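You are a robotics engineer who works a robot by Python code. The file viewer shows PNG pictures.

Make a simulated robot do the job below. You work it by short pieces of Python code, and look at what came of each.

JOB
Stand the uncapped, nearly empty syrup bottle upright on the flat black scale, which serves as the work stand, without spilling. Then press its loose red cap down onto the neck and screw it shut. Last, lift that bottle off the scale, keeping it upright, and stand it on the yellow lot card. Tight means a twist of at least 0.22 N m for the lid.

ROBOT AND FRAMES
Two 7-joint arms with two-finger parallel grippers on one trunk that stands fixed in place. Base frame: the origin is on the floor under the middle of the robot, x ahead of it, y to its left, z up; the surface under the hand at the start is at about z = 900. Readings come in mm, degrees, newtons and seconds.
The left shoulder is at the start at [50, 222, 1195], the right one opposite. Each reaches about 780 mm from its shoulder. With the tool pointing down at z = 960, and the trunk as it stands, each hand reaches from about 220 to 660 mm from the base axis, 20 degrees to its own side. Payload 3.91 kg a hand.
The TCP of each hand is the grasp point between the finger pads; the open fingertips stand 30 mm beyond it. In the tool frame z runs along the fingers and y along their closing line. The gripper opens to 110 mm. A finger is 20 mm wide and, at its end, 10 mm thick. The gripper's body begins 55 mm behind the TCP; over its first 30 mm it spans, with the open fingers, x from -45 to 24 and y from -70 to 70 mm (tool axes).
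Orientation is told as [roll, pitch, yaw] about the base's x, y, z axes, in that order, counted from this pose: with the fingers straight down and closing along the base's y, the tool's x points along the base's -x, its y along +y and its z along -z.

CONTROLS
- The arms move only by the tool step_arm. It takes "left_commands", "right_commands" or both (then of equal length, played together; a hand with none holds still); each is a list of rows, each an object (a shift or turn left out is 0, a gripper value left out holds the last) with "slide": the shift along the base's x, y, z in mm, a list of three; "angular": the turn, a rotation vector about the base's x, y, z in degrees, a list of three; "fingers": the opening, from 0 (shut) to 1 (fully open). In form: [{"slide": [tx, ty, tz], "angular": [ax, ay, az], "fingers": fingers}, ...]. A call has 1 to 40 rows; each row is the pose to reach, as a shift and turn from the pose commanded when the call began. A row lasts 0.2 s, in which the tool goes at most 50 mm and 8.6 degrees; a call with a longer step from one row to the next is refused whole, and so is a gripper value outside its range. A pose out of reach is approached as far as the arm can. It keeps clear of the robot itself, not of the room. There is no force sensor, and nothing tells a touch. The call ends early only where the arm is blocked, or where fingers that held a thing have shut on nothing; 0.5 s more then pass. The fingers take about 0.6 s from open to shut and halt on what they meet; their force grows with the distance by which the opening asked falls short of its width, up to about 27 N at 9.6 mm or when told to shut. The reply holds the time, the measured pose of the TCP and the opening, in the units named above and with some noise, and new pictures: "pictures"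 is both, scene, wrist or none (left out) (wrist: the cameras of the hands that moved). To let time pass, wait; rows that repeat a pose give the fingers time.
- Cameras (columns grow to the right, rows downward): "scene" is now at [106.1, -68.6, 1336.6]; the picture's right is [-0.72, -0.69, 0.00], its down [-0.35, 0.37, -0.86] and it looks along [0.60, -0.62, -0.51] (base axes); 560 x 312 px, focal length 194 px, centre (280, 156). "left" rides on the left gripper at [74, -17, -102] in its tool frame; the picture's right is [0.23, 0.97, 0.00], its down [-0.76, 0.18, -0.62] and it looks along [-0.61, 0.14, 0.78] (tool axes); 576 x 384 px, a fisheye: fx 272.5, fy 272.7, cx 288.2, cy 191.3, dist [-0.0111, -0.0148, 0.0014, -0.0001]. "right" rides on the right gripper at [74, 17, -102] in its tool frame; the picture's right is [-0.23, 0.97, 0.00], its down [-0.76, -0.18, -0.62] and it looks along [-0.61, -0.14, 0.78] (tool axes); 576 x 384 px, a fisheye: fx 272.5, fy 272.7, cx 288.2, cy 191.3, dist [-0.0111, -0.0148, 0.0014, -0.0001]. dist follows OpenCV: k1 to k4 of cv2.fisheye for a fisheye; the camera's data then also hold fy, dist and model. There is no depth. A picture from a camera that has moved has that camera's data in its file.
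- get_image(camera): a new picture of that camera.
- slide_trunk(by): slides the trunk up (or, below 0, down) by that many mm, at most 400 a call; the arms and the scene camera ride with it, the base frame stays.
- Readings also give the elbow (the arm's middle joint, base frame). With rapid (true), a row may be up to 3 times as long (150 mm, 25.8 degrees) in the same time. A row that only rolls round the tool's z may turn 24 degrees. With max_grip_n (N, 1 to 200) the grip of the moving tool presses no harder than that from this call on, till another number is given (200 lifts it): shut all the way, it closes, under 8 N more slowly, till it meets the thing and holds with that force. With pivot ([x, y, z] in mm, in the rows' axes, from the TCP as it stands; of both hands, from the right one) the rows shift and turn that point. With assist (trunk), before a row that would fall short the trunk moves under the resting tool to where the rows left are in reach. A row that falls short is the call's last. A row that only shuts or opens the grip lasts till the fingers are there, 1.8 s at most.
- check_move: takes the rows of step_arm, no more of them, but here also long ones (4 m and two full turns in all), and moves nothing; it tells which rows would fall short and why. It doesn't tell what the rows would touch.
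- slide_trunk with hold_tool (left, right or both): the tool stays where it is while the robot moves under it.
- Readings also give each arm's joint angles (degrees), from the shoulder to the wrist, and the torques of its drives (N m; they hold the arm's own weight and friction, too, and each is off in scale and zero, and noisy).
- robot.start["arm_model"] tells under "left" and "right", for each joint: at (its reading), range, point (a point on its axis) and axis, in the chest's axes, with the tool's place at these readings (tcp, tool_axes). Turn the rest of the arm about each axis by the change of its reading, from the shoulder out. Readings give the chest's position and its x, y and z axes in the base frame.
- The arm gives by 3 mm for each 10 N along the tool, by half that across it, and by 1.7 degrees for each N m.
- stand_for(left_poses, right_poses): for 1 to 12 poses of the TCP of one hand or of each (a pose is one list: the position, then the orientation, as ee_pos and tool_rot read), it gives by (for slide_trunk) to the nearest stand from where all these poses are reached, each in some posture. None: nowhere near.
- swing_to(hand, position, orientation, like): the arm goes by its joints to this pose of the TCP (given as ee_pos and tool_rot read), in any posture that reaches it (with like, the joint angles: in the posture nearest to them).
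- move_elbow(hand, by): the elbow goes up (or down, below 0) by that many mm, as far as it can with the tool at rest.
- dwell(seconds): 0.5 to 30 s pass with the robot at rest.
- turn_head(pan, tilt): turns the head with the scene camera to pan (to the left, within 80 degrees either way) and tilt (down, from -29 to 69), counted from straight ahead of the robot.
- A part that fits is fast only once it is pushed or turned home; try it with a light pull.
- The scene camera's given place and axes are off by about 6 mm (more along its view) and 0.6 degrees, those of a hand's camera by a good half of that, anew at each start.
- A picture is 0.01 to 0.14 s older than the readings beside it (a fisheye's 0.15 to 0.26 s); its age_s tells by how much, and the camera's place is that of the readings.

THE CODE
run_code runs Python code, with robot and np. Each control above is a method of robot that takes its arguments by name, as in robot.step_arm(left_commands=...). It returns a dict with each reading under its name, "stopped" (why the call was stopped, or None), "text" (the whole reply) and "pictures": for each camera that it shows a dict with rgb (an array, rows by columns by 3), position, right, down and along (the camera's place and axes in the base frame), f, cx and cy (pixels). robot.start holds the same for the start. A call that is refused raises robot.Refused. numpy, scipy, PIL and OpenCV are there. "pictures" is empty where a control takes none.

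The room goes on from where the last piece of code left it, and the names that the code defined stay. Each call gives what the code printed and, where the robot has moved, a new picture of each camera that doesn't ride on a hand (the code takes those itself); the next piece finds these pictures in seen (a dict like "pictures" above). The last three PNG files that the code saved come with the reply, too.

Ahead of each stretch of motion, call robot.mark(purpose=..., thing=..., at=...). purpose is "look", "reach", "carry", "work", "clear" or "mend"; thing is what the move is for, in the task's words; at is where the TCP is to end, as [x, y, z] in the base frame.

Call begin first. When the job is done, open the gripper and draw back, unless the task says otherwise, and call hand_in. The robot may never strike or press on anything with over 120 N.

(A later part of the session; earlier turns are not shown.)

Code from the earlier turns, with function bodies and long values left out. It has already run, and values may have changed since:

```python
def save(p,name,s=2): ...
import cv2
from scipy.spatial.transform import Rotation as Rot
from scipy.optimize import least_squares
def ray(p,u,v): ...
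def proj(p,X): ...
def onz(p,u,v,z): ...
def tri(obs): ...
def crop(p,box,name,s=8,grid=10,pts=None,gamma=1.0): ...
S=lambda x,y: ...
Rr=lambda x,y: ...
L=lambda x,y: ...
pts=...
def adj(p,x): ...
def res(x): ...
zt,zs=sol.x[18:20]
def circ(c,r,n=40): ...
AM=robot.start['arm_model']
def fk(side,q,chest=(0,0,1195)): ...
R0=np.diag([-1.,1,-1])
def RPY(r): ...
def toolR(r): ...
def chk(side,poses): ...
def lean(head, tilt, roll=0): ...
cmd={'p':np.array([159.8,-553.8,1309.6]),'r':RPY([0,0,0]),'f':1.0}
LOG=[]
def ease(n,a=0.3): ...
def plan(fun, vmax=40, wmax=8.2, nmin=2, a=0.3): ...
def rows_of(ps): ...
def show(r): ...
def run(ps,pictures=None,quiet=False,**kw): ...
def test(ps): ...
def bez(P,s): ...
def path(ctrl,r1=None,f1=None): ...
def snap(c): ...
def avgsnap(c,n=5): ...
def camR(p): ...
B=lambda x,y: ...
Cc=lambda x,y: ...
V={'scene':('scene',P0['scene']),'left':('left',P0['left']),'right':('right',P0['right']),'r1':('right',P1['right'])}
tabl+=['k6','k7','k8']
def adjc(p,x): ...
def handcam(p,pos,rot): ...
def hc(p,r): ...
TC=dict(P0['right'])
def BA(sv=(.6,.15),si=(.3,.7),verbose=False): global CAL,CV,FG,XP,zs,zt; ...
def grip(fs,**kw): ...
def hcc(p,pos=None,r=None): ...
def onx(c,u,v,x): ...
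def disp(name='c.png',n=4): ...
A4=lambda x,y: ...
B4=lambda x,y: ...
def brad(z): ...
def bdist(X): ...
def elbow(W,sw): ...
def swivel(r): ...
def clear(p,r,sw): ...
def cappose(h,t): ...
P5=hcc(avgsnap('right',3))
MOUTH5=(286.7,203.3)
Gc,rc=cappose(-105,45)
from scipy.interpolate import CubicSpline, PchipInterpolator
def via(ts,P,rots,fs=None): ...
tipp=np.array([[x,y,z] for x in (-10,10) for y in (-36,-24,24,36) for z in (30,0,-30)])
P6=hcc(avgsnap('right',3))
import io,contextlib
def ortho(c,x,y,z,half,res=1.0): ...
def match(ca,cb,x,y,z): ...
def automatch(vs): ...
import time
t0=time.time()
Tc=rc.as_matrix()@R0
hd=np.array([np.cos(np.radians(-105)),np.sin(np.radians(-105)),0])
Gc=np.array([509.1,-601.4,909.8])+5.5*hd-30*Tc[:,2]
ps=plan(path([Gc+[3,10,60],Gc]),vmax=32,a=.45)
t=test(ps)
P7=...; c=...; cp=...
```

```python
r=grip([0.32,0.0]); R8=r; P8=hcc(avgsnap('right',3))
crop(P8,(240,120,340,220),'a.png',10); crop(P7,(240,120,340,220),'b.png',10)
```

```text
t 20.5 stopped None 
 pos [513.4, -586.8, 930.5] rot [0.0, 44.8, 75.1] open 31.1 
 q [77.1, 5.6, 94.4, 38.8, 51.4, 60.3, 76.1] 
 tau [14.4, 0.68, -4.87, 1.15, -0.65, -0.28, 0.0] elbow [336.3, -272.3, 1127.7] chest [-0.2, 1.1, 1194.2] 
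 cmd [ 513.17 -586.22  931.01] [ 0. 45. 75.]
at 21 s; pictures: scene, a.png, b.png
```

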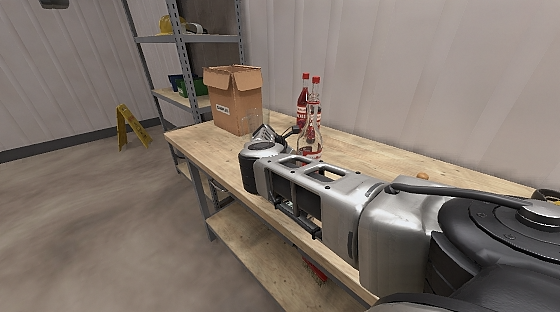

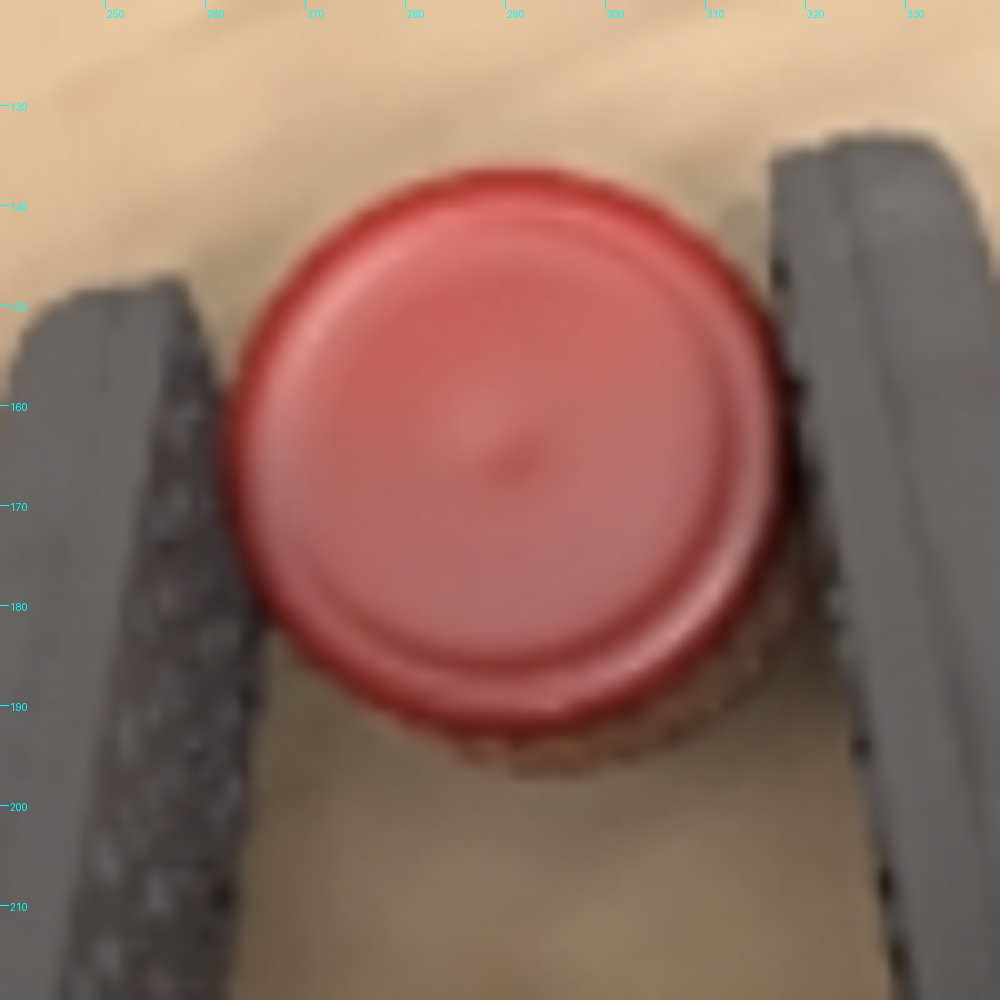

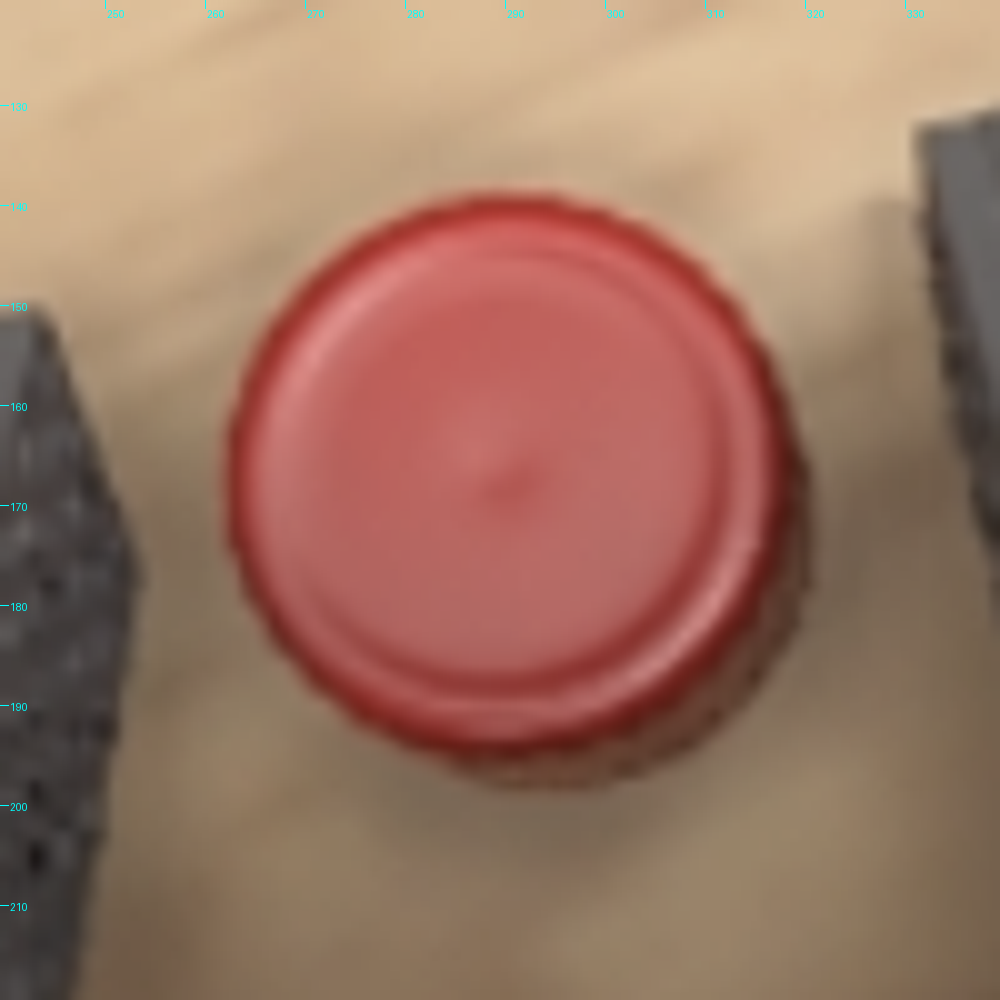

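```python
V['r7']=('right',P7); pts['cap']['r7']=(289.9,166.6); pts['k2']['r7']=(282/2,390/2)
with contextlib.redirect_stdout(io.StringIO()): BA()
automatch(['right','r1','r2','r4','r6','r7']); BA()
c8=adjc(P8,CAL['right']); captop=onz(c8,290.0,164.2,XP['cap'][2]); CAPT=P8['T'].T@(captop-cmd['p']); print('cap top in tool',CAPT,captop)
ZM=XP['mouth'][2]+16.5
M=onz(adjc(P5,CAL['right']),*MOUTH5,ZM); print('mouth',M)
def tcp_for(top,r): return np.array(top,float)-(r.as_matrix()@R0)@CAPT
HP=0
top1=M+[27,-4,17+15]
sp=PchipInterpolator([0,.2,.36,.5,.75,1],np.array([captop,captop+[2,12,170],captop+[-2,28,295],[488,-548,1252],[445,-508,1254],top1]))
sh=PchipInterpolator([0,.16,.3,.42,1],[-105,-105,-97,-83,HP])
fun=lambda s:(tcp_for(sp(s),lean(float(sh(s)),45)),lean(float(sh(s)),45),None)
ps=plan(fun,vmax=46,a=.2);print(len(ps),test(ps))
for p,r_,f in ps: print(p,clear(p,r_,40),round(bdist(p+tipp@(r_.as_matrix()@R0).T)))
ps2=ps+[(tcp_for(M+[0,0,6],lean(h,45)),lean(h,45),None) for h in range(0,-151,-15)]
print(test(ps2))
```

```text
{'right': 39, 'r1': 65, 'r2': 54, 'r4': 37, 'r6': 44, 'r7': 24} 102
cost 137.78588279536262 534
[[ 1.13  2.9  14.53  0.    0.01  0.08 -0.04 -0.36 -0.44]
 [ 0.22  0.9  -0.47 -0.11 -0.02 -0.05 -0.07  0.07 -0.23]
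 [-1.27 -2.77 -1.39 -0.32  0.1  -0.02 -0.09  0.26  0.72]] zt,zs 897.6703326269278 914.7637617930274 [ 9.26  0.51 29.66]
[[ 0.03  0.06  0.09  0.    0.    0.01]
 [ 0.02  0.07 -0.02 -0.05 -0.01 -0.02]
 [ 0.08 -0.31  0.05 -0.11  0.04 -0.15]
 [ 0.18 -0.28 -0.02 -0.21 -0.15  0.66]
 [-0.31 -0.02 -0.87  0.11  0.04  0.05]
 [ 0.03  0.34  0.02  0.17  0.16  0.05]
 [ 0.07  1.21  1.16 -0.17  0.   -0.26]
 [ 0.04 -0.83 -0.52  0.05  0.01 -0.08]]
fing res [ 0.25  0.07 -0.26  0.3  -1.98  1.23 -0.01 -0.13  0.68 -0.09  0.11  0.18  0.45 -0.45 -0.09 -0.59 -0.17 -0.23] cam in tool [  77.25   16.45 -101.37]
cap [ 510.21 -600.79  914.36] {'scene': [0.1, -0.1], 'right': [0.1, 0.1], 'left': [-0.1, -0.1], 'r1': [0.1, -0.4], 'r4': [-0.4, -0.2], 'r6': [-0.1, 0.2], 'r7': [0.2, -0.0]}
p1 [ 192.64 -537.06  898.42] {'scene': [0.2, 0.2], 'right': [-0.7, -0.1], 'r1': [-0.1, 0.2], 'r4': [0.2, 0.1], 'r2': [0.1, -0.4], 'r6': [-0.6, 2.4]}
mouth [ 302.4  -700.39 1193.88] {'r1': [0.1, -0.2], 'right': [-0.1, -0.3], 'r2': [-0.1, 0.2]}
w345_-555 [ 344.08 -554.29  899.03] {'r1': [3.5, -2.2], 'r6': [-2.2, 1.8], 'r4': [0.5, 0.6]}
cap top in tool [-1.07 -1.   22.49] [ 510.22 -601.11  914.36]
mouth [ 388.86 -485.26 1210.38]
23 every row is in reach
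[ 513.41 -585.88  938.73] (564, 92, 42) 84
[ 514.   -584.8   960.63] (559, 101, 43) 84
[ 514.62 -582.83  993.8 ] (554, 112, 43) 83
[ 515.02 -579.97 1033.93] (550, 114, 43) 82
[ 515.14 -576.47 1076.15] (548, 120, 43) 81
[ 514.55 -572.52 1118.31] (544, 132, 50) 89
[ 512.75 -567.91 1163.58] (539, 152, 52) 93
[ 510.06 -562.52 1204.38] (535, 175, 44) 87
[ 506.18 -556.16 1231.72] (525, 192, 41) 87
[ 498.09 -547.55 1252.51] (509, 204, 49) 88
[ 487.57 -538.08 1266.34] (491, 210, 60) 85
[ 477.58 -529.71 1269.07] (470, 208, 63) 79
[ 467.05 -521.43 1269.73] (450, 206, 64) 72
[ 456.19 -513.48 1270.21] (431, 205, 64) 67
[ 445.63 -506.47 1270.51] (415, 206, 65) 63
[ 436.03 -500.99 1270.64] (402, 208, 66) 57
[ 427.8  -497.29 1270.43] (394, 210, 67) 52
[ 420.26 -494.27 1269.1 ] (388, 211, 68) 48
[ 413.44 -491.98 1266.8 ] (387, 212, 68) 43
[ 407.8  -490.61 1264.02] (388, 212, 69) 38
[ 403.78 -490.15 1261.44] (392, 212, 69) 32
[ 401.46 -490.18 1259.66] (396, 211, 70) 29
[ 400.72 -490.26 1259.04] (398, 211, 70) 28
every row is in reach
at 21 s; pictures: scene
```

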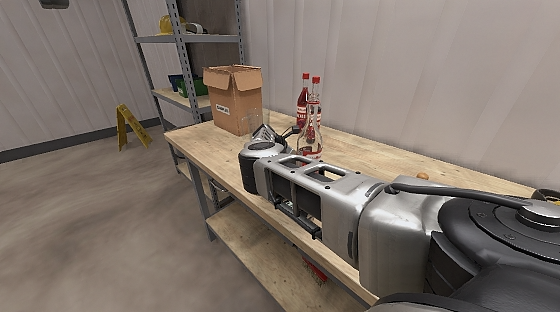

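```python
robot.mark(purpose='carry',thing='red cap onto the bottle neck',at=list(tcp_for(M+[0,0,6],lean(0,45))))
r=run(ps); R9=r; P9=hcc(avgsnap('right',4)); S9=avgsnap('scene',3); L9=avgsnap('left',3)
c=adjc(P9,CAL['right'])
crop(c,(240,125,360,250),'a.png',8,pts=np.r_[proj(c,circ(M,13.3)),proj(c,circ(M-[0,0,18],15.8))]); save(S9,'b.png',2.5); save(L9,'c.png',2)
```

```text
t 26.2 stopped None 
 pos [400.4, -490.0, 1258.9] rot [-0.2, 45.2, -180.0] open 31.1 
 q [121.7, -6.8, 79.9, 102.7, 101.3, 101.2, -93.7] 
 tau [9.9, -2.59, -5.84, -2.49, 0.54, 0.04, 0.08] elbow [306.8, -205.7, 1357.0] chest [-0.8, 0.0, 1196.6] 
 cmd [ 400.72 -490.26 1259.04] [  0.  45. 180.]
at 26 s; pictures: scene, a.png, b.png, c.png
```

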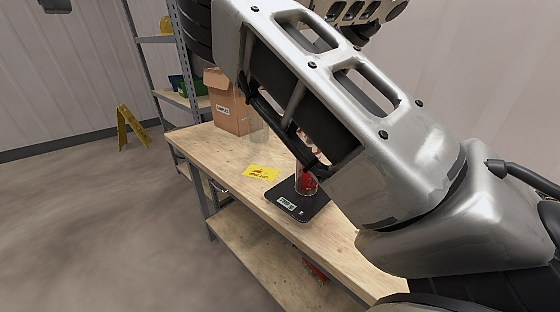

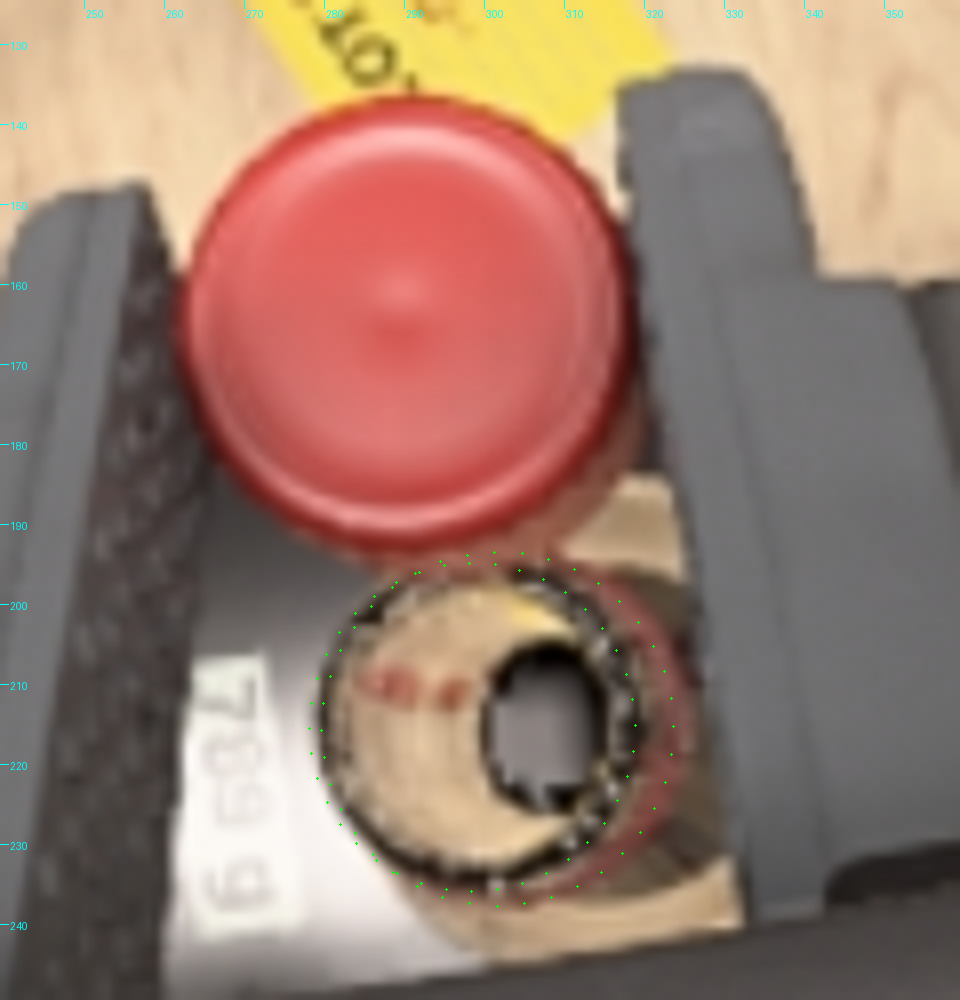

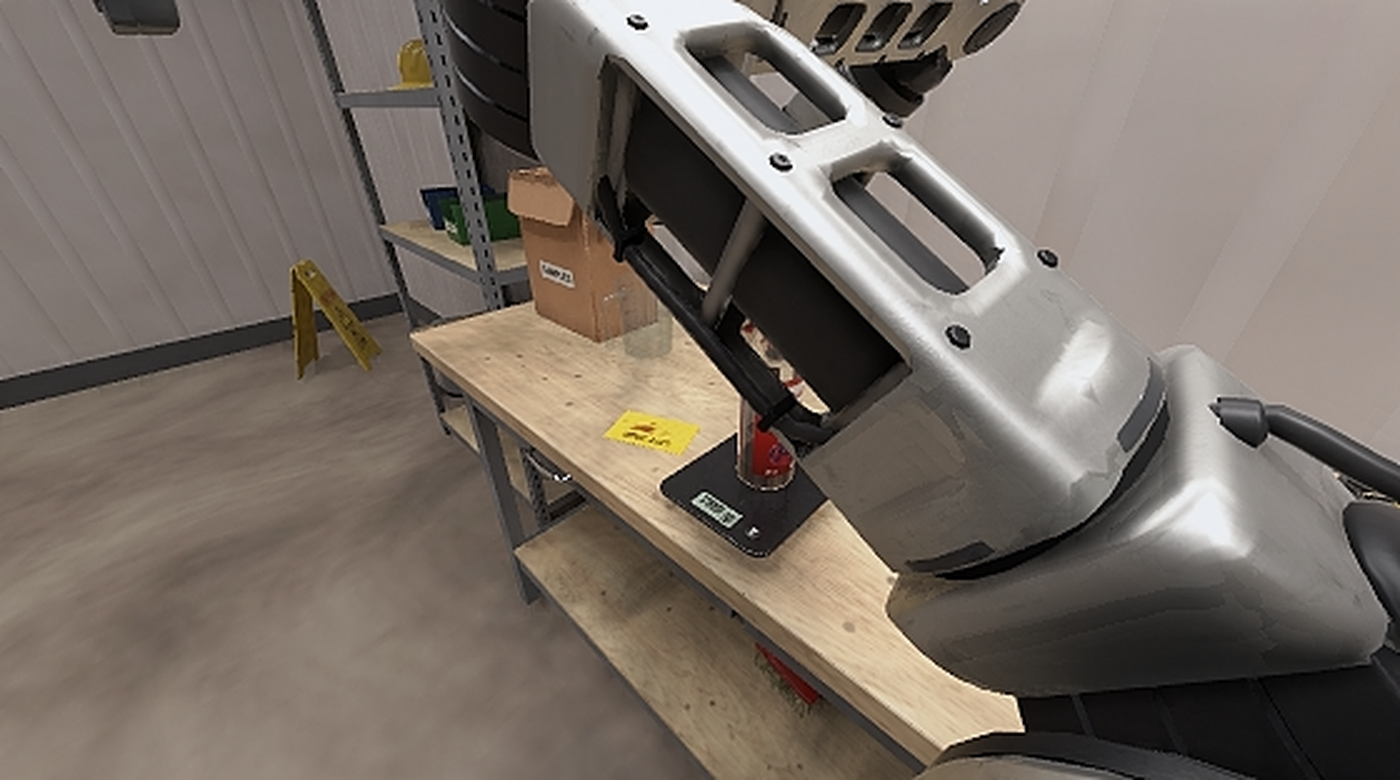

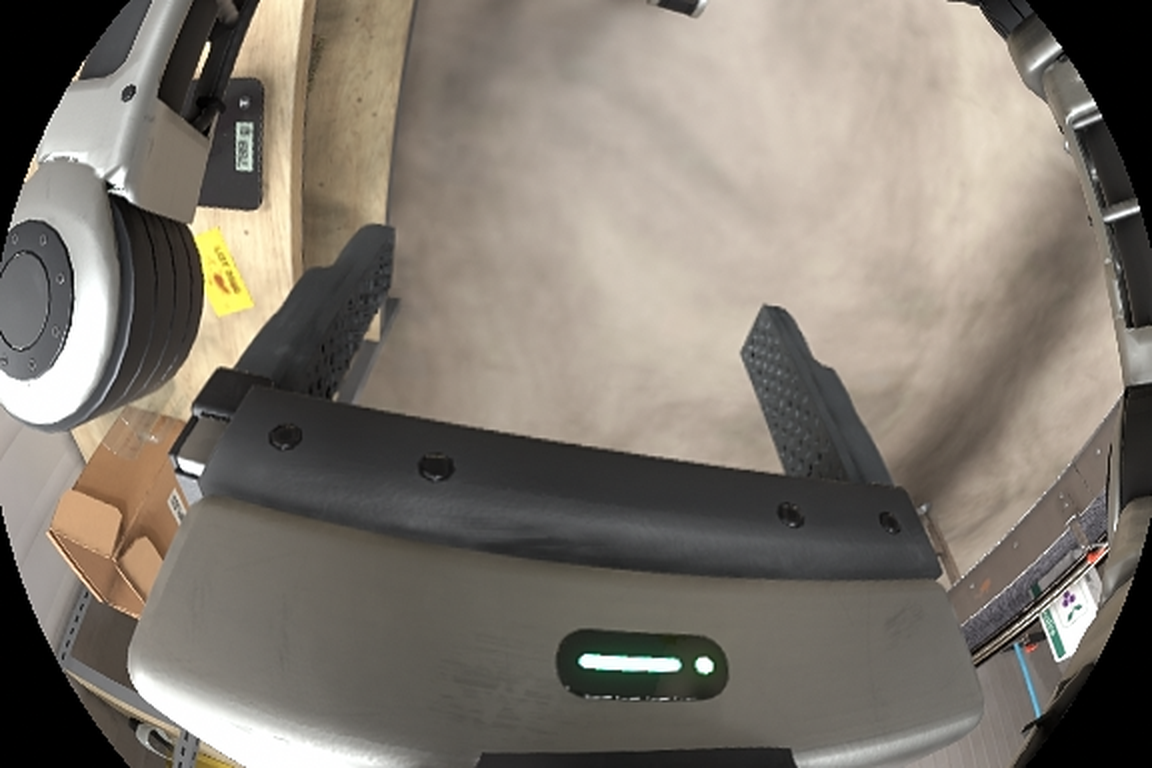

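```python
M9=onz(c,300.4,215.9,ZM); print(M9)
r0_=lean(0,45); Mq=M9+[0.15,0,0]
tops=[Mq+d for d in np.array([[22,-2.6,31.5],[12,-1.4,30],[4,-.4,27.5],[0.3,0,24],[0,0,20.5],[0,0,17.5],[0,0,15],[0,0,12.5],[0,0,10]])]
ps=[(tcp_for(t,r0_),r0_,None) for t in tops]
r=run(ps); R10=r; P10=hcc(avgsnap('right',3)); c=adjc(P10,CAL['right'])
crop(c,(220,105,360,250),'a.png',7,pts=np.r_[proj(c,circ(M9-[0,0,18],15.8))]); disp()
```

```text
[ 388.33 -486.52 1210.38]
t 28.2 stopped None 
 pos [372.8, -485.5, 1244.4] rot [0.2, 46.4, -179.7] open 31.1 
 q [125.9, -7.3, 82.9, 109.4, 97.9, 98.9, -100.9] 
 tau [2.96, 0.02, -0.98, 0.03, -1.98, -0.41, -0.13] elbow [288.1, -203.5, 1371.8] chest [0.1, 0.1, 1194.4] 
 cmd [ 373.34 -487.52 1237.04] [  0.  45. 180.]
at 28 s; pictures: scene, a.png, c.png
```

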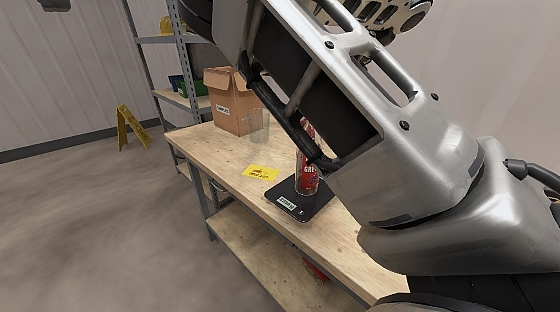

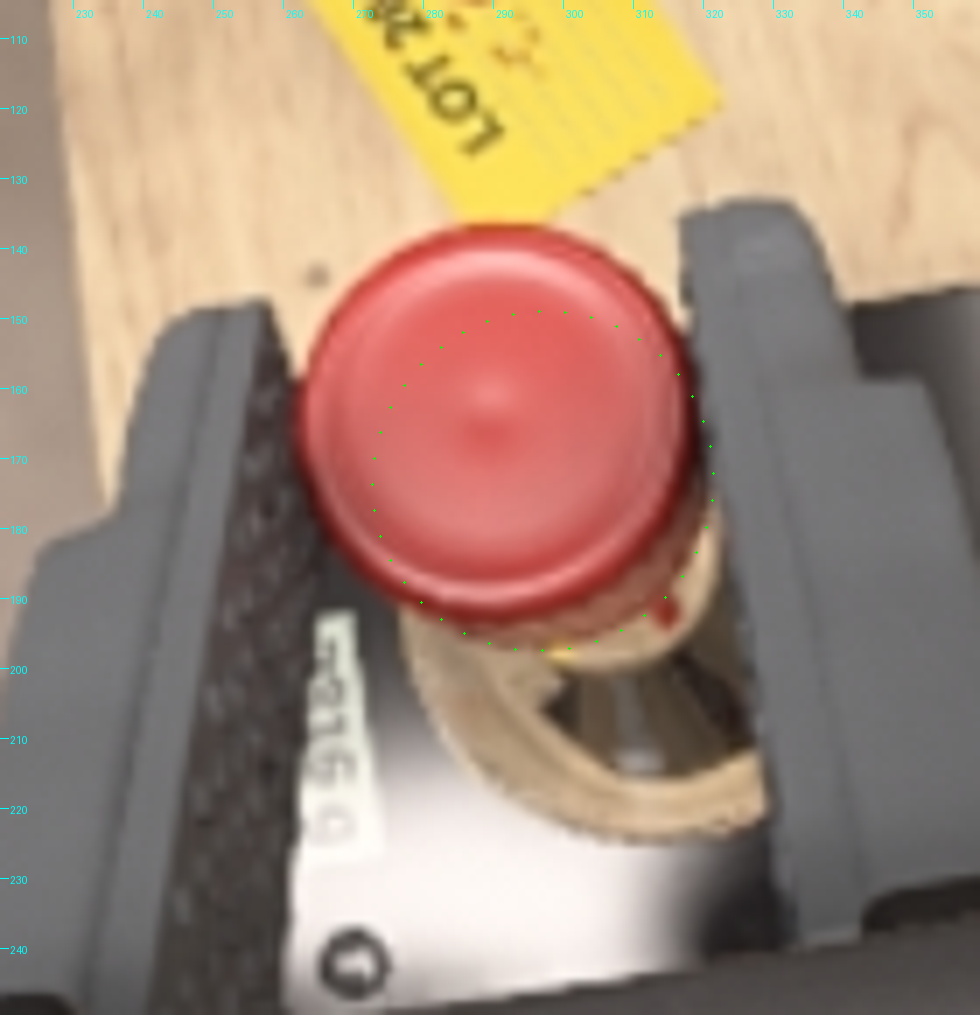

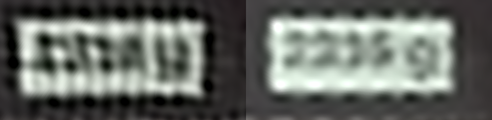

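```python
P10r=hc(P10,R10)
def pnp(p,refs=('r4','r6','r2','r1'),it=3,verbose=True):
    c=adjc(p,CAL['right'])
    for k in range(it):
        X=[];U=[]
        for x in range(90,800,30):
            for y in range(-870,-360,30):
                ds=[d for d in (match(CV[v],c,x,y,zt) for v in refs) if d is not None]
                if ds: d=np.median(ds,0);X.append([x,y,zt]);U.append(proj(c,[x+d[0],y+d[1],zt])[0])
        X=np.array(X);U=np.array(U)
        s=least_squares(lambda x:np.r_[(proj(adjc(c,x),X)-U).ravel()/.25,x/np.array([3,3,3,1,1,1])],np.zeros(6),loss='cauchy')
        c=adjc(c,s.x)
    if verbose: print('pnp n',len(X),'med res',np.median(np.abs(proj(c,X)-U)).round(2),'shift',c['position']-adjc(p,CAL['right'])['position'])
    tc=adjc(TC,CAL['right']); T=camR(c)@camR(tc).T; c['T']=T; c['tcp']=c['position']-T@tc['position']; c['rpy']=Rot.from_matrix(T@R0).as_euler('xyz',degrees=True)
    return c
c9=pnp(P9); c10=pnp(P10r); c5=pnp(P5)
print('9',c9['tcp'],c9['rpy'],'mouth',onz(c9,300.4,215.9,ZM))
print('5',c5['tcp'],c5['rpy'],'mouth',onz(c5,*MOUTH5,ZM),tri([(c9,300.4,215.9),(c5,*MOUTH5)]))
print('10',c10['tcp'],c10['rpy'],'cap top',c10['tcp']+c10['T']@CAPT,'bottom',c10['tcp']+c10['T']@(CAPT+P8['T'].T@np.array([0,0,-17])))
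Mw=onz(c9,300.4,215.9,ZM)
crop(c10,(255,160,340,235),'a.png',12,pts=np.r_[proj(c10,circ(Mw-[0,0,18],15.8)),proj(c10,circ(Mw-[0,0,120],33))])
crop(c9,(265,180,340,250),'b.png',12,pts=np.r_[proj(c9,circ(Mw,13.3)),proj(c9,circ(Mw-[0,0,18],15.8)),proj(c9,circ(Mw-[0,0,120],33))])
save(P10,'c.png',2)
```

```text
pnp n 142 med res 0.04 shift [ 0.28  0.55 -2.03]
pnp n 151 med res 0.04 shift [ 0.52 -1.21 -1.06]
pnp n 140 med res 0.09 shift [-0.66  0.28 -1.08]
9 [ 400.98 -489.97 1256.97] [  0.11  44.95 179.78] mouth [ 388.52 -486.47 1210.38]
5 [ 387.01 -485.05 1191.57] [  0.01  15.18 117.99] mouth [ 388.43 -485.87 1210.38] (array([ 388.5, -486.6, 1211.9]), [0.0, 0.0])
10 [ 372.32 -487.05 1243.14] [   0.42   45.94 -179.56] cap top [ 387.74 -486.09 1226.73] bottom [ 388.02 -486.18 1209.73]
at 28 s; pictures: a.png, b.png, c.png
```

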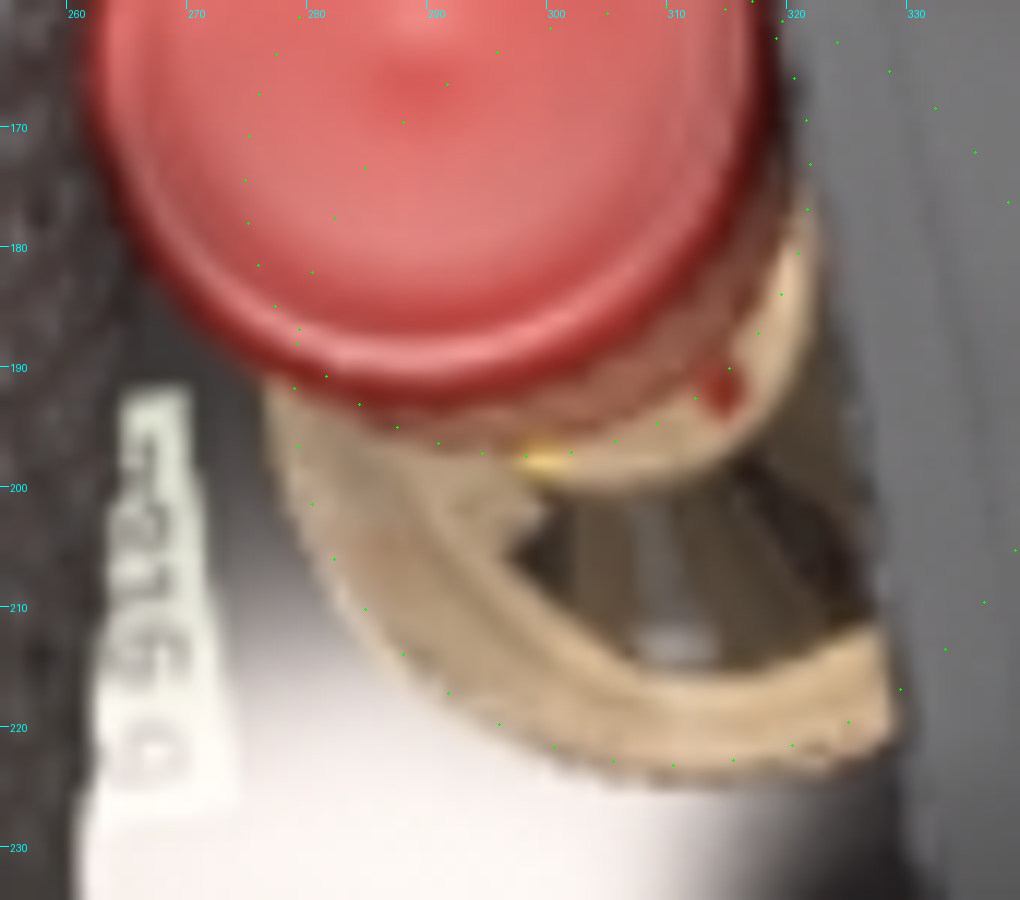

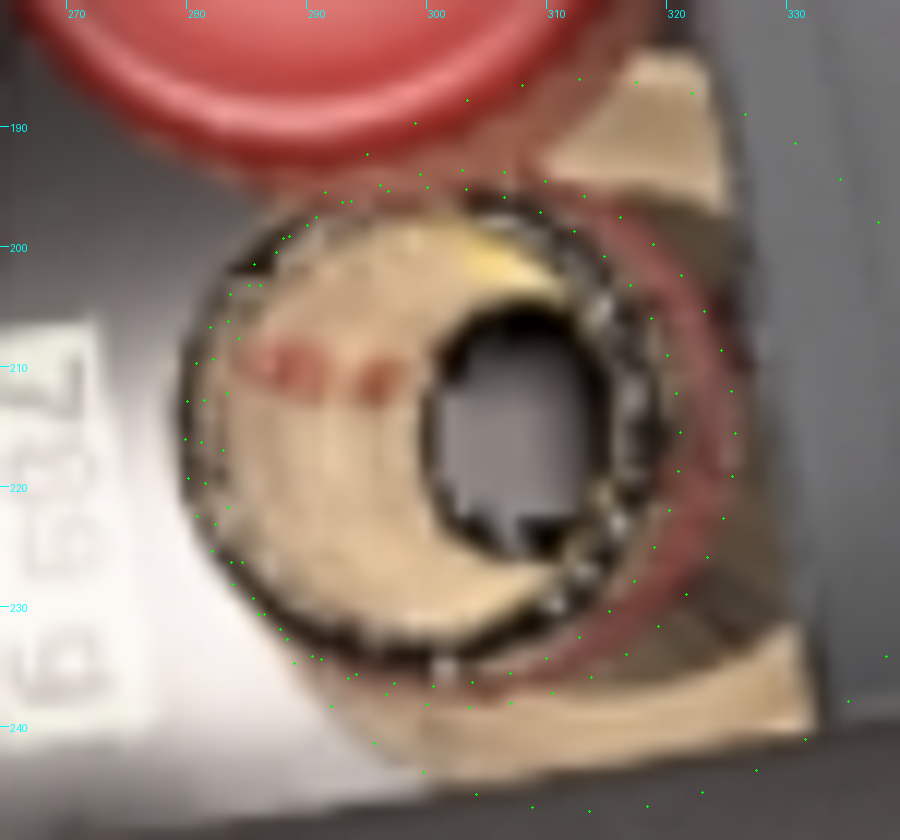

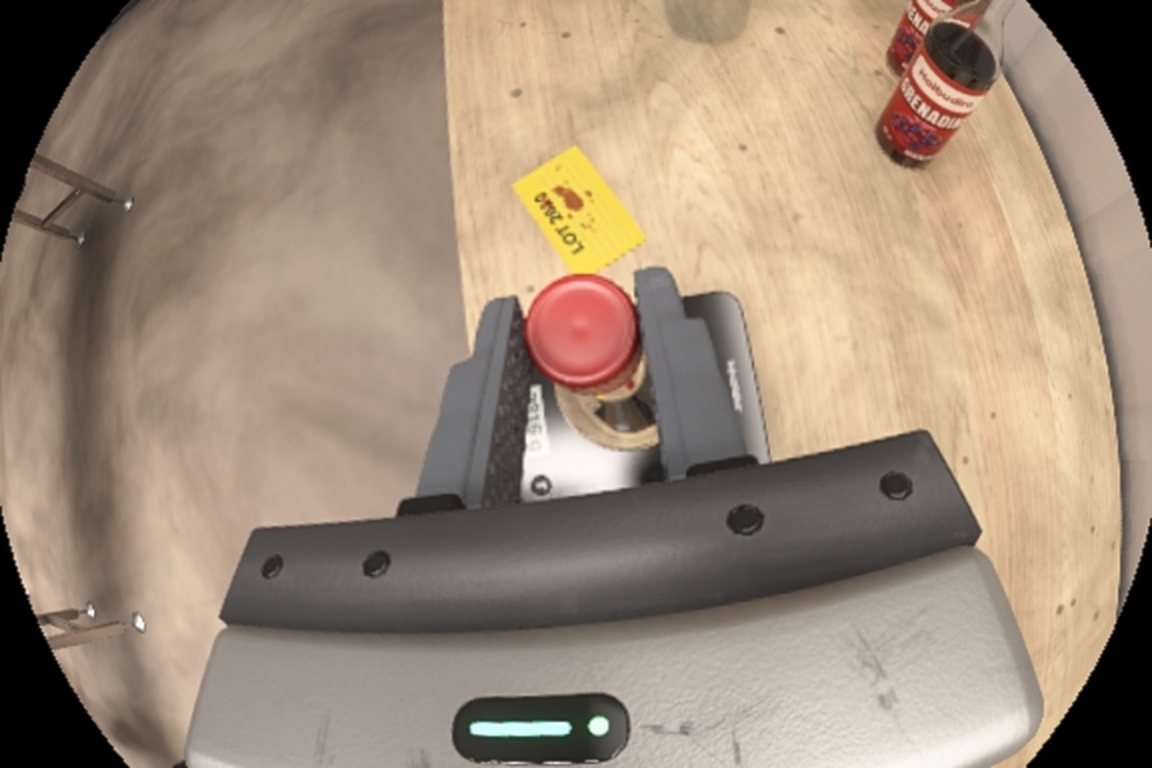

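```python
def jac(q,pt):
    m=AM['right'];T=np.eye(4);J=[]
    for i in range(7):
        a=np.array(m['axis'][i]);a=a/np.linalg.norm(a);p=np.array(m['point'][i])
        aw=T[:3,:3]@a;pw=T[:3,:3]@p+T[:3,3]+[0,0,1195]
        J.append(np.r_[np.cross(aw,(pt-pw)/1000),aw])
        R=Rot.from_rotvec(a*np.radians(q[i]-m['at'][i])).as_matrix();Ti=np.eye(4);Ti[:3,:3]=R;Ti[:3,3]=p-R@p;T=T@Ti
    return np.array(J)
q=R10['right_joint angles'];t,Tq,_=fk('right',q);pt=t+Tq@(CAPT+P8['T'].T@np.array([0,0,-17]));print(t,pt)
J=jac(q,pt);dt=np.array(R10['right_joint torques'])-np.array(R9['right_joint torques'])
print(J);print('dt',dt,'pure 25N',-J[:,2]*24.8)
w=np.array([1,1,.7,.7,.3,.2,.06])
s=least_squares(lambda x:np.r_[(-J@x-dt)/w,x[:2]/4,x[3:5]/.35,x[5]/.1],np.zeros(6));print('wrench',s.x,s.fun)
print([ (r['right_joint angles'][6],r['right_joint torques'][6]) for r in LOG])
sc=CV['scene']
for uv,b in [((790/2.5,194/2.5),(778/2.5,348/2.5)),((765/2.5,184/2.5),(757/2.5,327/2.5))]:
    Bp=onz(sc,*b,zt);o,d=ray(sc,*uv);k=np.hypot(*(Bp-o)[:2])/np.hypot(*d[:2]);print('capped top',o+k*d)
S10=avgsnap('scene',6);L10=avgsnap('left',6)
crop(S10,(260,60,380,230),'a.png',6);save(L10,'b.png',2)
```

```text
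[ 373.59 -487.34 1244.06] [ 389.5  -486.28 1210.76]
[[-0.02  0.    0.34  0.   -1.    0.  ]
 [-0.21 -0.28 -0.15  0.59  0.   -0.81]
 [ 0.16  0.18 -0.26  0.8   0.13  0.58]
 [-0.2   0.02 -0.16  0.59 -0.12 -0.79]
 [ 0.16 -0.04  0.15 -0.24 -0.97 -0.03]
 [ 0.03  0.22  0.03  0.68 -0.19  0.71]
 [ 0.    0.01  0.    0.72  0.   -0.69]]
dt [-6.94  2.61  4.86  2.52 -2.52 -0.45 -0.21] pure 25N [-8.42  3.84  6.33  3.86 -3.68 -0.74 -0.02]
wrench [-1.11 -0.79 19.02  0.24  0.05 -0.03] [ 0.51 -0.29  0.19  0.09 -0.2  -0.23  0.21 -0.28 -0.2   0.69  0.13 -0.29]
[(-21.4, 0.0), (-23.0, 0.04), (-22.8, 0.01), (-12.1, -0.01), (-12.3, 0.04), (64.4, -0.02), (76.0, 0.0), (76.1, 0.0), (-93.7, 0.08), (-100.9, -0.13)]
capped top [ 618.75 -829.82 1191.9 ]
capped top [ 715.44 -885.98 1193.75]
at 28 s; pictures: a.png, b.png
```

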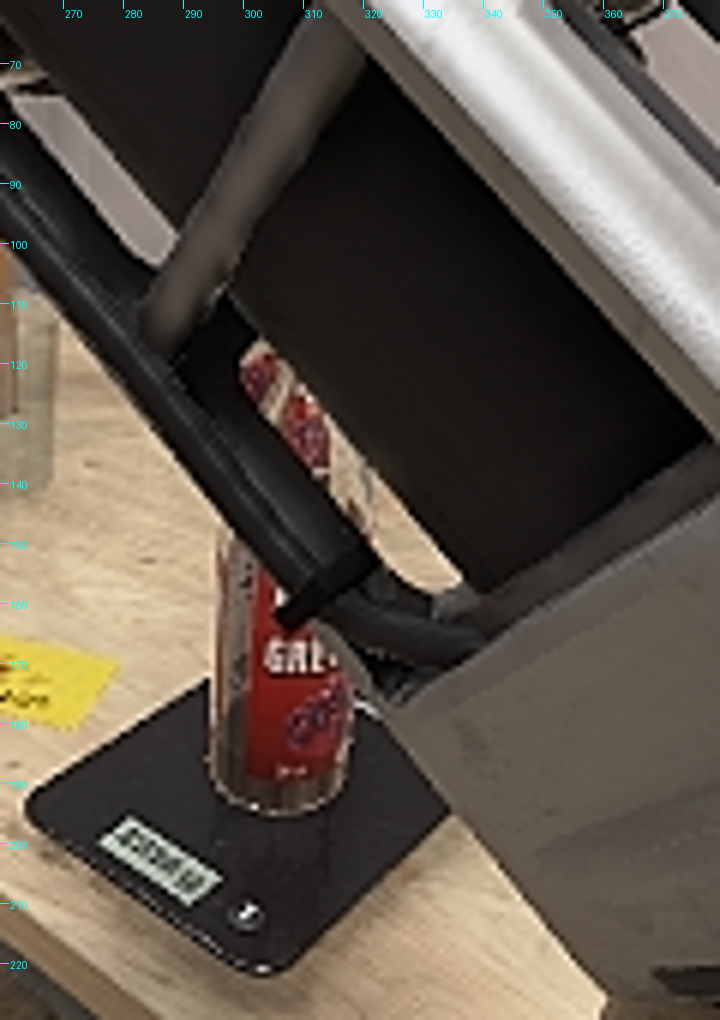

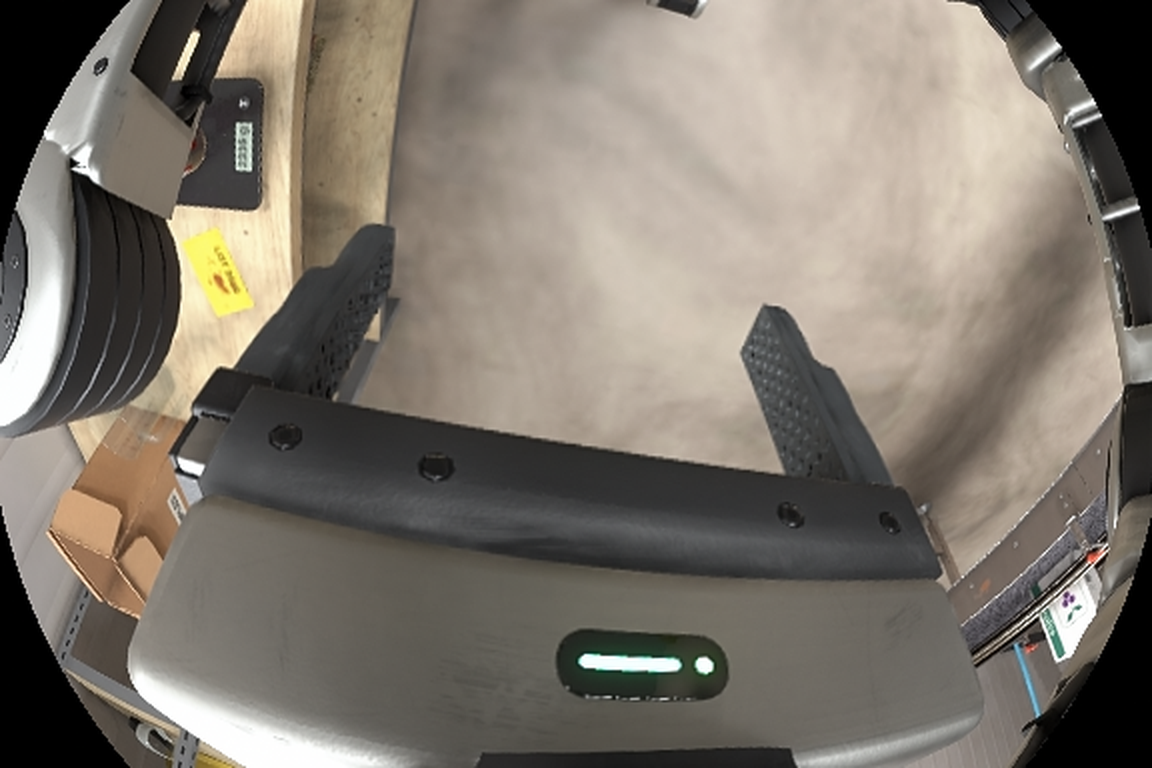

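```python
from scipy.ndimage import map_coordinates, gaussian_filter1d
def edges(img,c,r1,r2,angs,sign=1):
    out=[]
    for a in np.radians(angs):
        rr=np.arange(r1,r2,.1);u=c[0]+rr*np.cos(a);v=c[1]+rr*np.sin(a)
        pr=map_coordinates(img,[v-.5,u-.5],order=3);g=sign*np.gradient(gaussian_filter1d(pr,3));k=g.argmax();out.append((u[k],v[k]))
    return np.array(out)
c7=CV['r7']
g7=np.asarray(P7['rgb'])[:,:,1]
E=edges(g7,(291.3,168.5),26.5,34,np.arange(0,360,6))
def capres(c,E,x,ztop,zbot):
    a=np.array([onz(c,u,v,ztop) for u,v in E])[:,:2]-x[:2];b=np.array([onz(c,u,v,zbot) for u,v in E])[:,:2]-x[:2]-(x[3:5] if len(x)>3 else 0)
    return np.min([np.linalg.norm(a+(b-a)*k,axis=1) for k in np.linspace(0,1,9)],0)-x[2]
for h in (14,15.5,17,19):
    s=least_squares(lambda x:capres(c7,E,x,zt+h,zt),[510,-601,15.5],loss='soft_l1',f_scale=.1);print(h,s.x,np.std(s.fun).round(3), 'rel cam',s.x[:2]-c7['position'][:2])
g8=np.asarray(P8['rgb'])[:,:,1]
E8=edges(g8,(291.3,166.5),27.5,34,np.r_[np.arange(55,125,4),np.arange(205,325,4)])
c8=pnp(P8,refs=('r7',))
s=least_squares(lambda x:np.r_[capres(c8,E8,x,zt+15.5,zt),(x[2]-15.6)*3,x[3]],[510,-601,15.5,0,0],loss='soft_l1',f_scale=.1);print('gripped',s.x,np.std(s.fun))
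ct=c8['T'].T@(np.r_[s.x[:2],zt+15.5]-c8['tcp']);cb=c8['T'].T@(np.r_[s.x[:2]+s.x[3:5],zt]-c8['tcp']);print(c8['tcp'],c8['rpy'],ct,cb)
print('now top/bottom',c10['tcp']+c10['T']@ct,c10['tcp']+c10['T']@cb)
g9=np.asarray(P9['rgb']).mean(2)
Em=edges(g9,(299.6,215.6),18.5,23,np.r_[np.arange(100,235,5)])
Ei=edges(g9,(299.6,215.6),14,18.5,np.r_[np.arange(55,305,5)],-1)
for e in (Em,Ei):
    X=np.array([onz(c9,u,v,1210) for u,v in e]);s=least_squares(lambda x:np.hypot(X[:,0]-x[0],X[:,1]-x[1])-x[2],[388,-486,12],loss='soft_l1',f_scale=.1);print('mouth',s.x,np.std(s.fun))
crop(c9,(265,180,340,250),'a.png',12,pts=np.r_[Em,Ei]);crop(P7,(250,125,330,205),'b.png',12,pts=E)
```

```text
14 [ 510.26 -600.79   16.12] 0.428 rel cam [  9.02 -34.65]
15.5 [ 510.18 -600.46   15.93] 0.4 rel cam [  8.93 -34.32]
17 [ 510.09 -600.13   15.75] 0.378 rel cam [  8.85 -33.99]
19 [ 509.99 -599.73   15.48] 0.355 rel cam [  8.75 -33.59]
pnp n 87 med res 0.02 shift [ 0.21 -0.83 -1.69]
gripped [ 510.39 -601.33   15.71    0.01   -0.18] 0.5376921239081736
[ 513.4  -586.94  929.3 ] [ 0.03 44.97 75.17] [-1.01 -0.78 21.79] [-11.84  -0.85  32.88]
now top/bottom [ 387.28 -486.31 1227.26] [ 387.71 -486.32 1211.76]
mouth [ 388.84 -486.66   13.8 ] 0.17495624565352985
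mouth [ 388.72 -485.43   11.06] 0.5866747132489175
at 28 s; pictures: a.png, b.png
```

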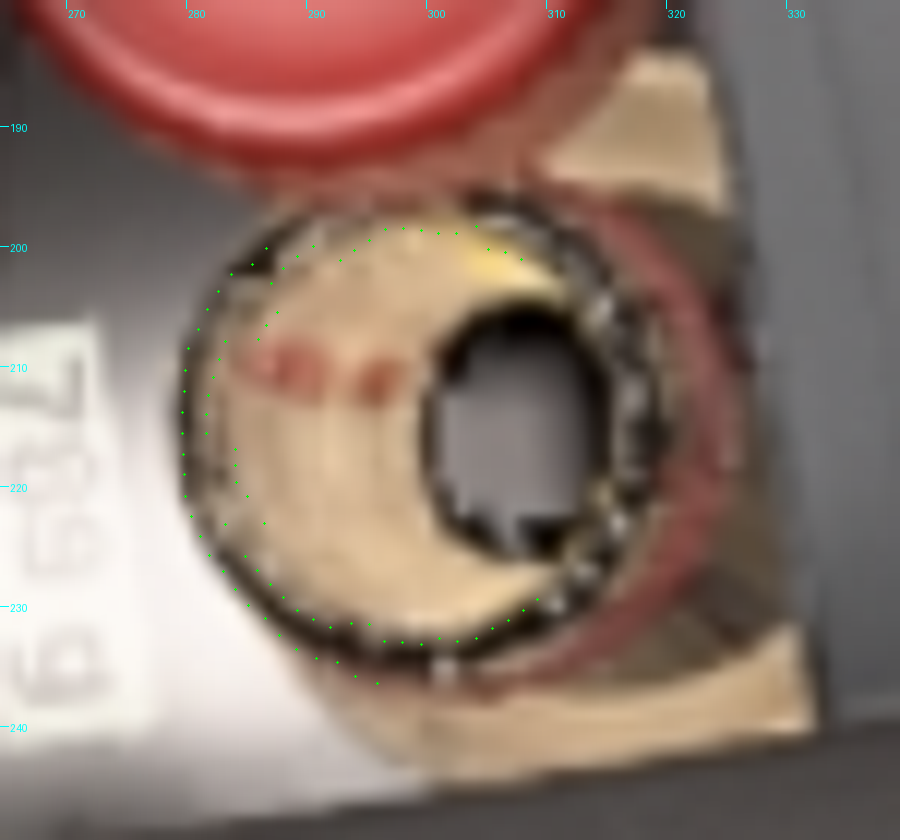

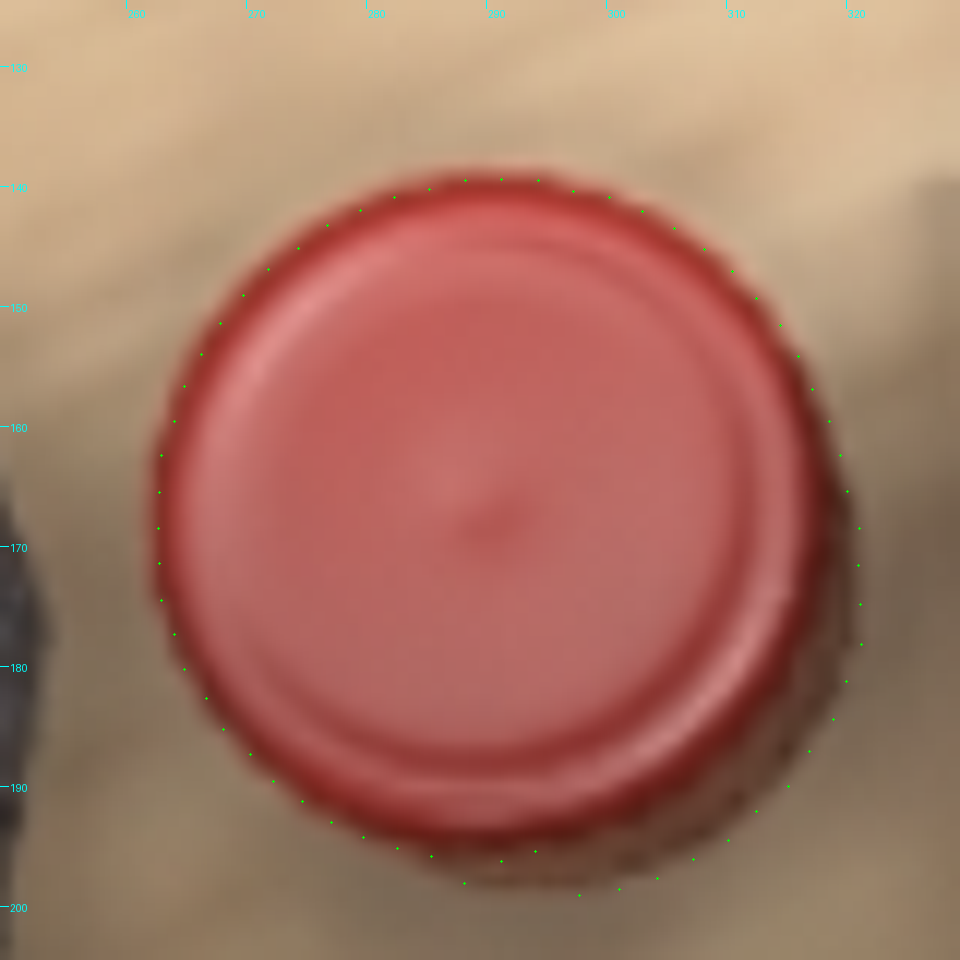

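```python
b=cmd['p'].copy(); off=np.array([0.75,0.5,0])
def at(z,o): return (np.r_[b[:2]+o[:2],z],r0_,None)
robot.mark(purpose='mend',thing='red cap resting on the rim, centre it on the neck',at=[float(x) for x in at(1243,off)[0]])
ps=[at(1242,off*.3),at(1247,off*.7),at(1247.6,off),at(1246,off),at(1244.3,off),at(1242.8,off)]
r=run(ps); R11=r; P11=hcc(avgsnap('right',3)); c11=pnp(P11)
print(c11['tcp'],c11['rpy'],'top/bottom',c11['tcp']+c11['T']@ct,c11['tcp']+c11['T']@cb)
crop(c11,(220,105,360,250),'a.png',7); disp()
```

```text
t 29.9 stopped None 
 pos [374.7, -485.7, 1242.5] rot [-0.2, 45.0, 180.0] open 31.1 
 q [125.5, -7.5, 82.7, 108.8, 97.0, 98.8, -100.1] 
 tau [8.79, -2.3, -5.45, -2.83, 0.54, 0.11, 0.08] elbow [288.5, -204.4, 1369.0] chest [-1.0, -0.0, 1195.8] 
 cmd [ 374.09 -487.02 1242.8 ] [  0.  45. 180.]
pnp n 152 med res 0.04 shift [ 0.08  0.32 -2.65]
[ 373.81 -486.82 1240.09] [   0.09   44.85 -179.84] top/bottom [ 388.46 -486.03 1223.92] [ 388.6  -485.98 1208.42]
at 30 s; pictures: scene, a.png, c.png
```

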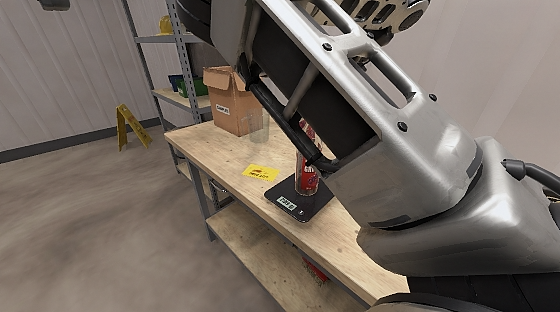

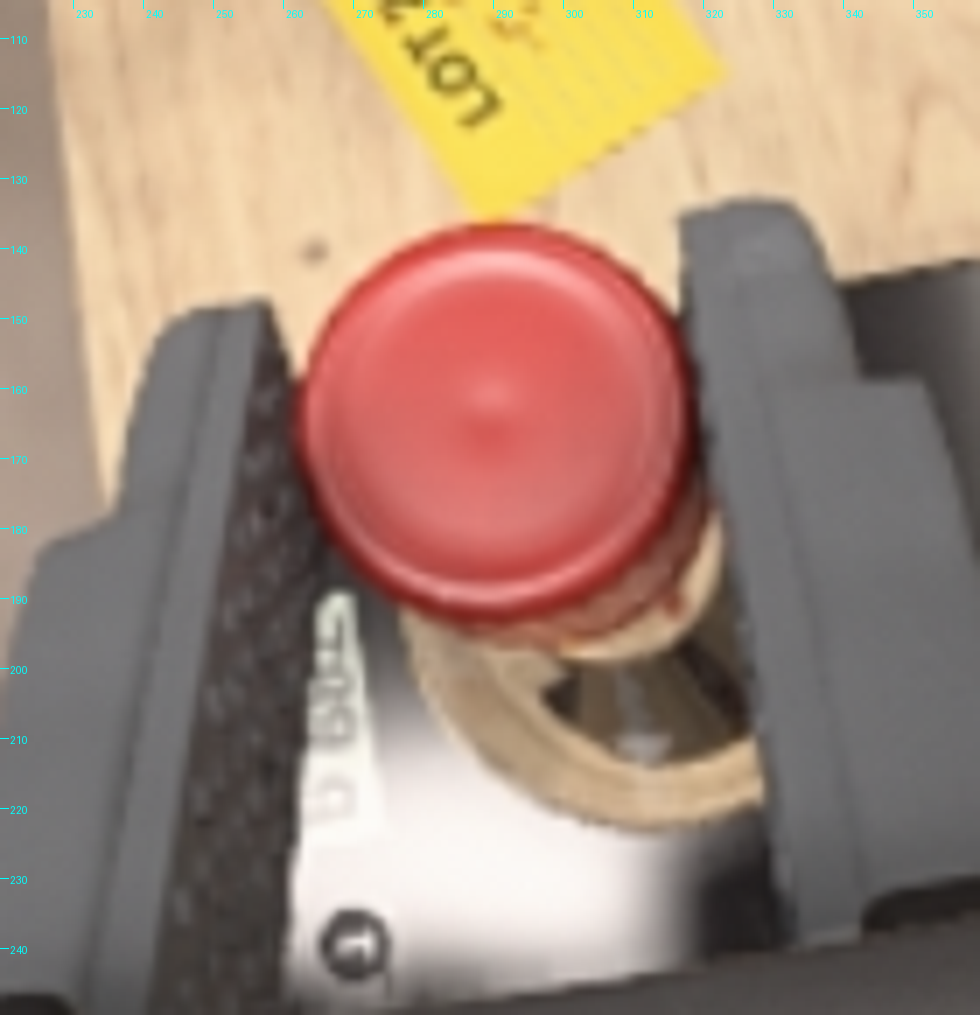

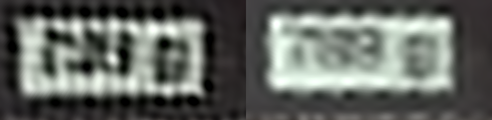

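```python
robot.mark(purpose='work',thing='press the red cap down onto the neck',at=[float(x) for x in at(1232,off)[0]])
ps=[at(z,off) for z in (1240.5,1238,1235.5,1233.5,1232)]
r=run(ps); R12=r; P12=hcc(avgsnap('right',3)); c12=pnp(P12)
print(c12['tcp'],c12['rpy'],'top/bottom',c12['tcp']+c12['T']@ct,c12['tcp']+c12['T']@cb)
crop(c12,(220,105,360,250),'a.png',7); disp()
```

```text
t 31.0 stopped None 
 pos [374.3, -487.5, 1233.4] rot [-0.1, 45.0, -180.0] open 31.1 
 q [124.7, -7.4, 83.6, 109.9, 98.0, 98.4, -101.4] 
 tau [8.03, -2.72, -4.88, -1.93, 0.45, -0.07, 0.01] elbow [291.3, -204.1, 1368.6] chest [-0.9, -0.0, 1195.8] 
 cmd [ 374.09 -487.02 1232.  ] [  0.  45. 180.]
pnp n 152 med res 0.04 shift [ 0.42  0.16 -0.69]
[ 374.22 -487.05 1231.25] [   0.16   44.9  -179.68] top/bottom [ 388.88 -486.25 1215.1 ] [ 389.03 -486.22 1199.6 ]
at 31 s; pictures: scene, a.png, c.png
```

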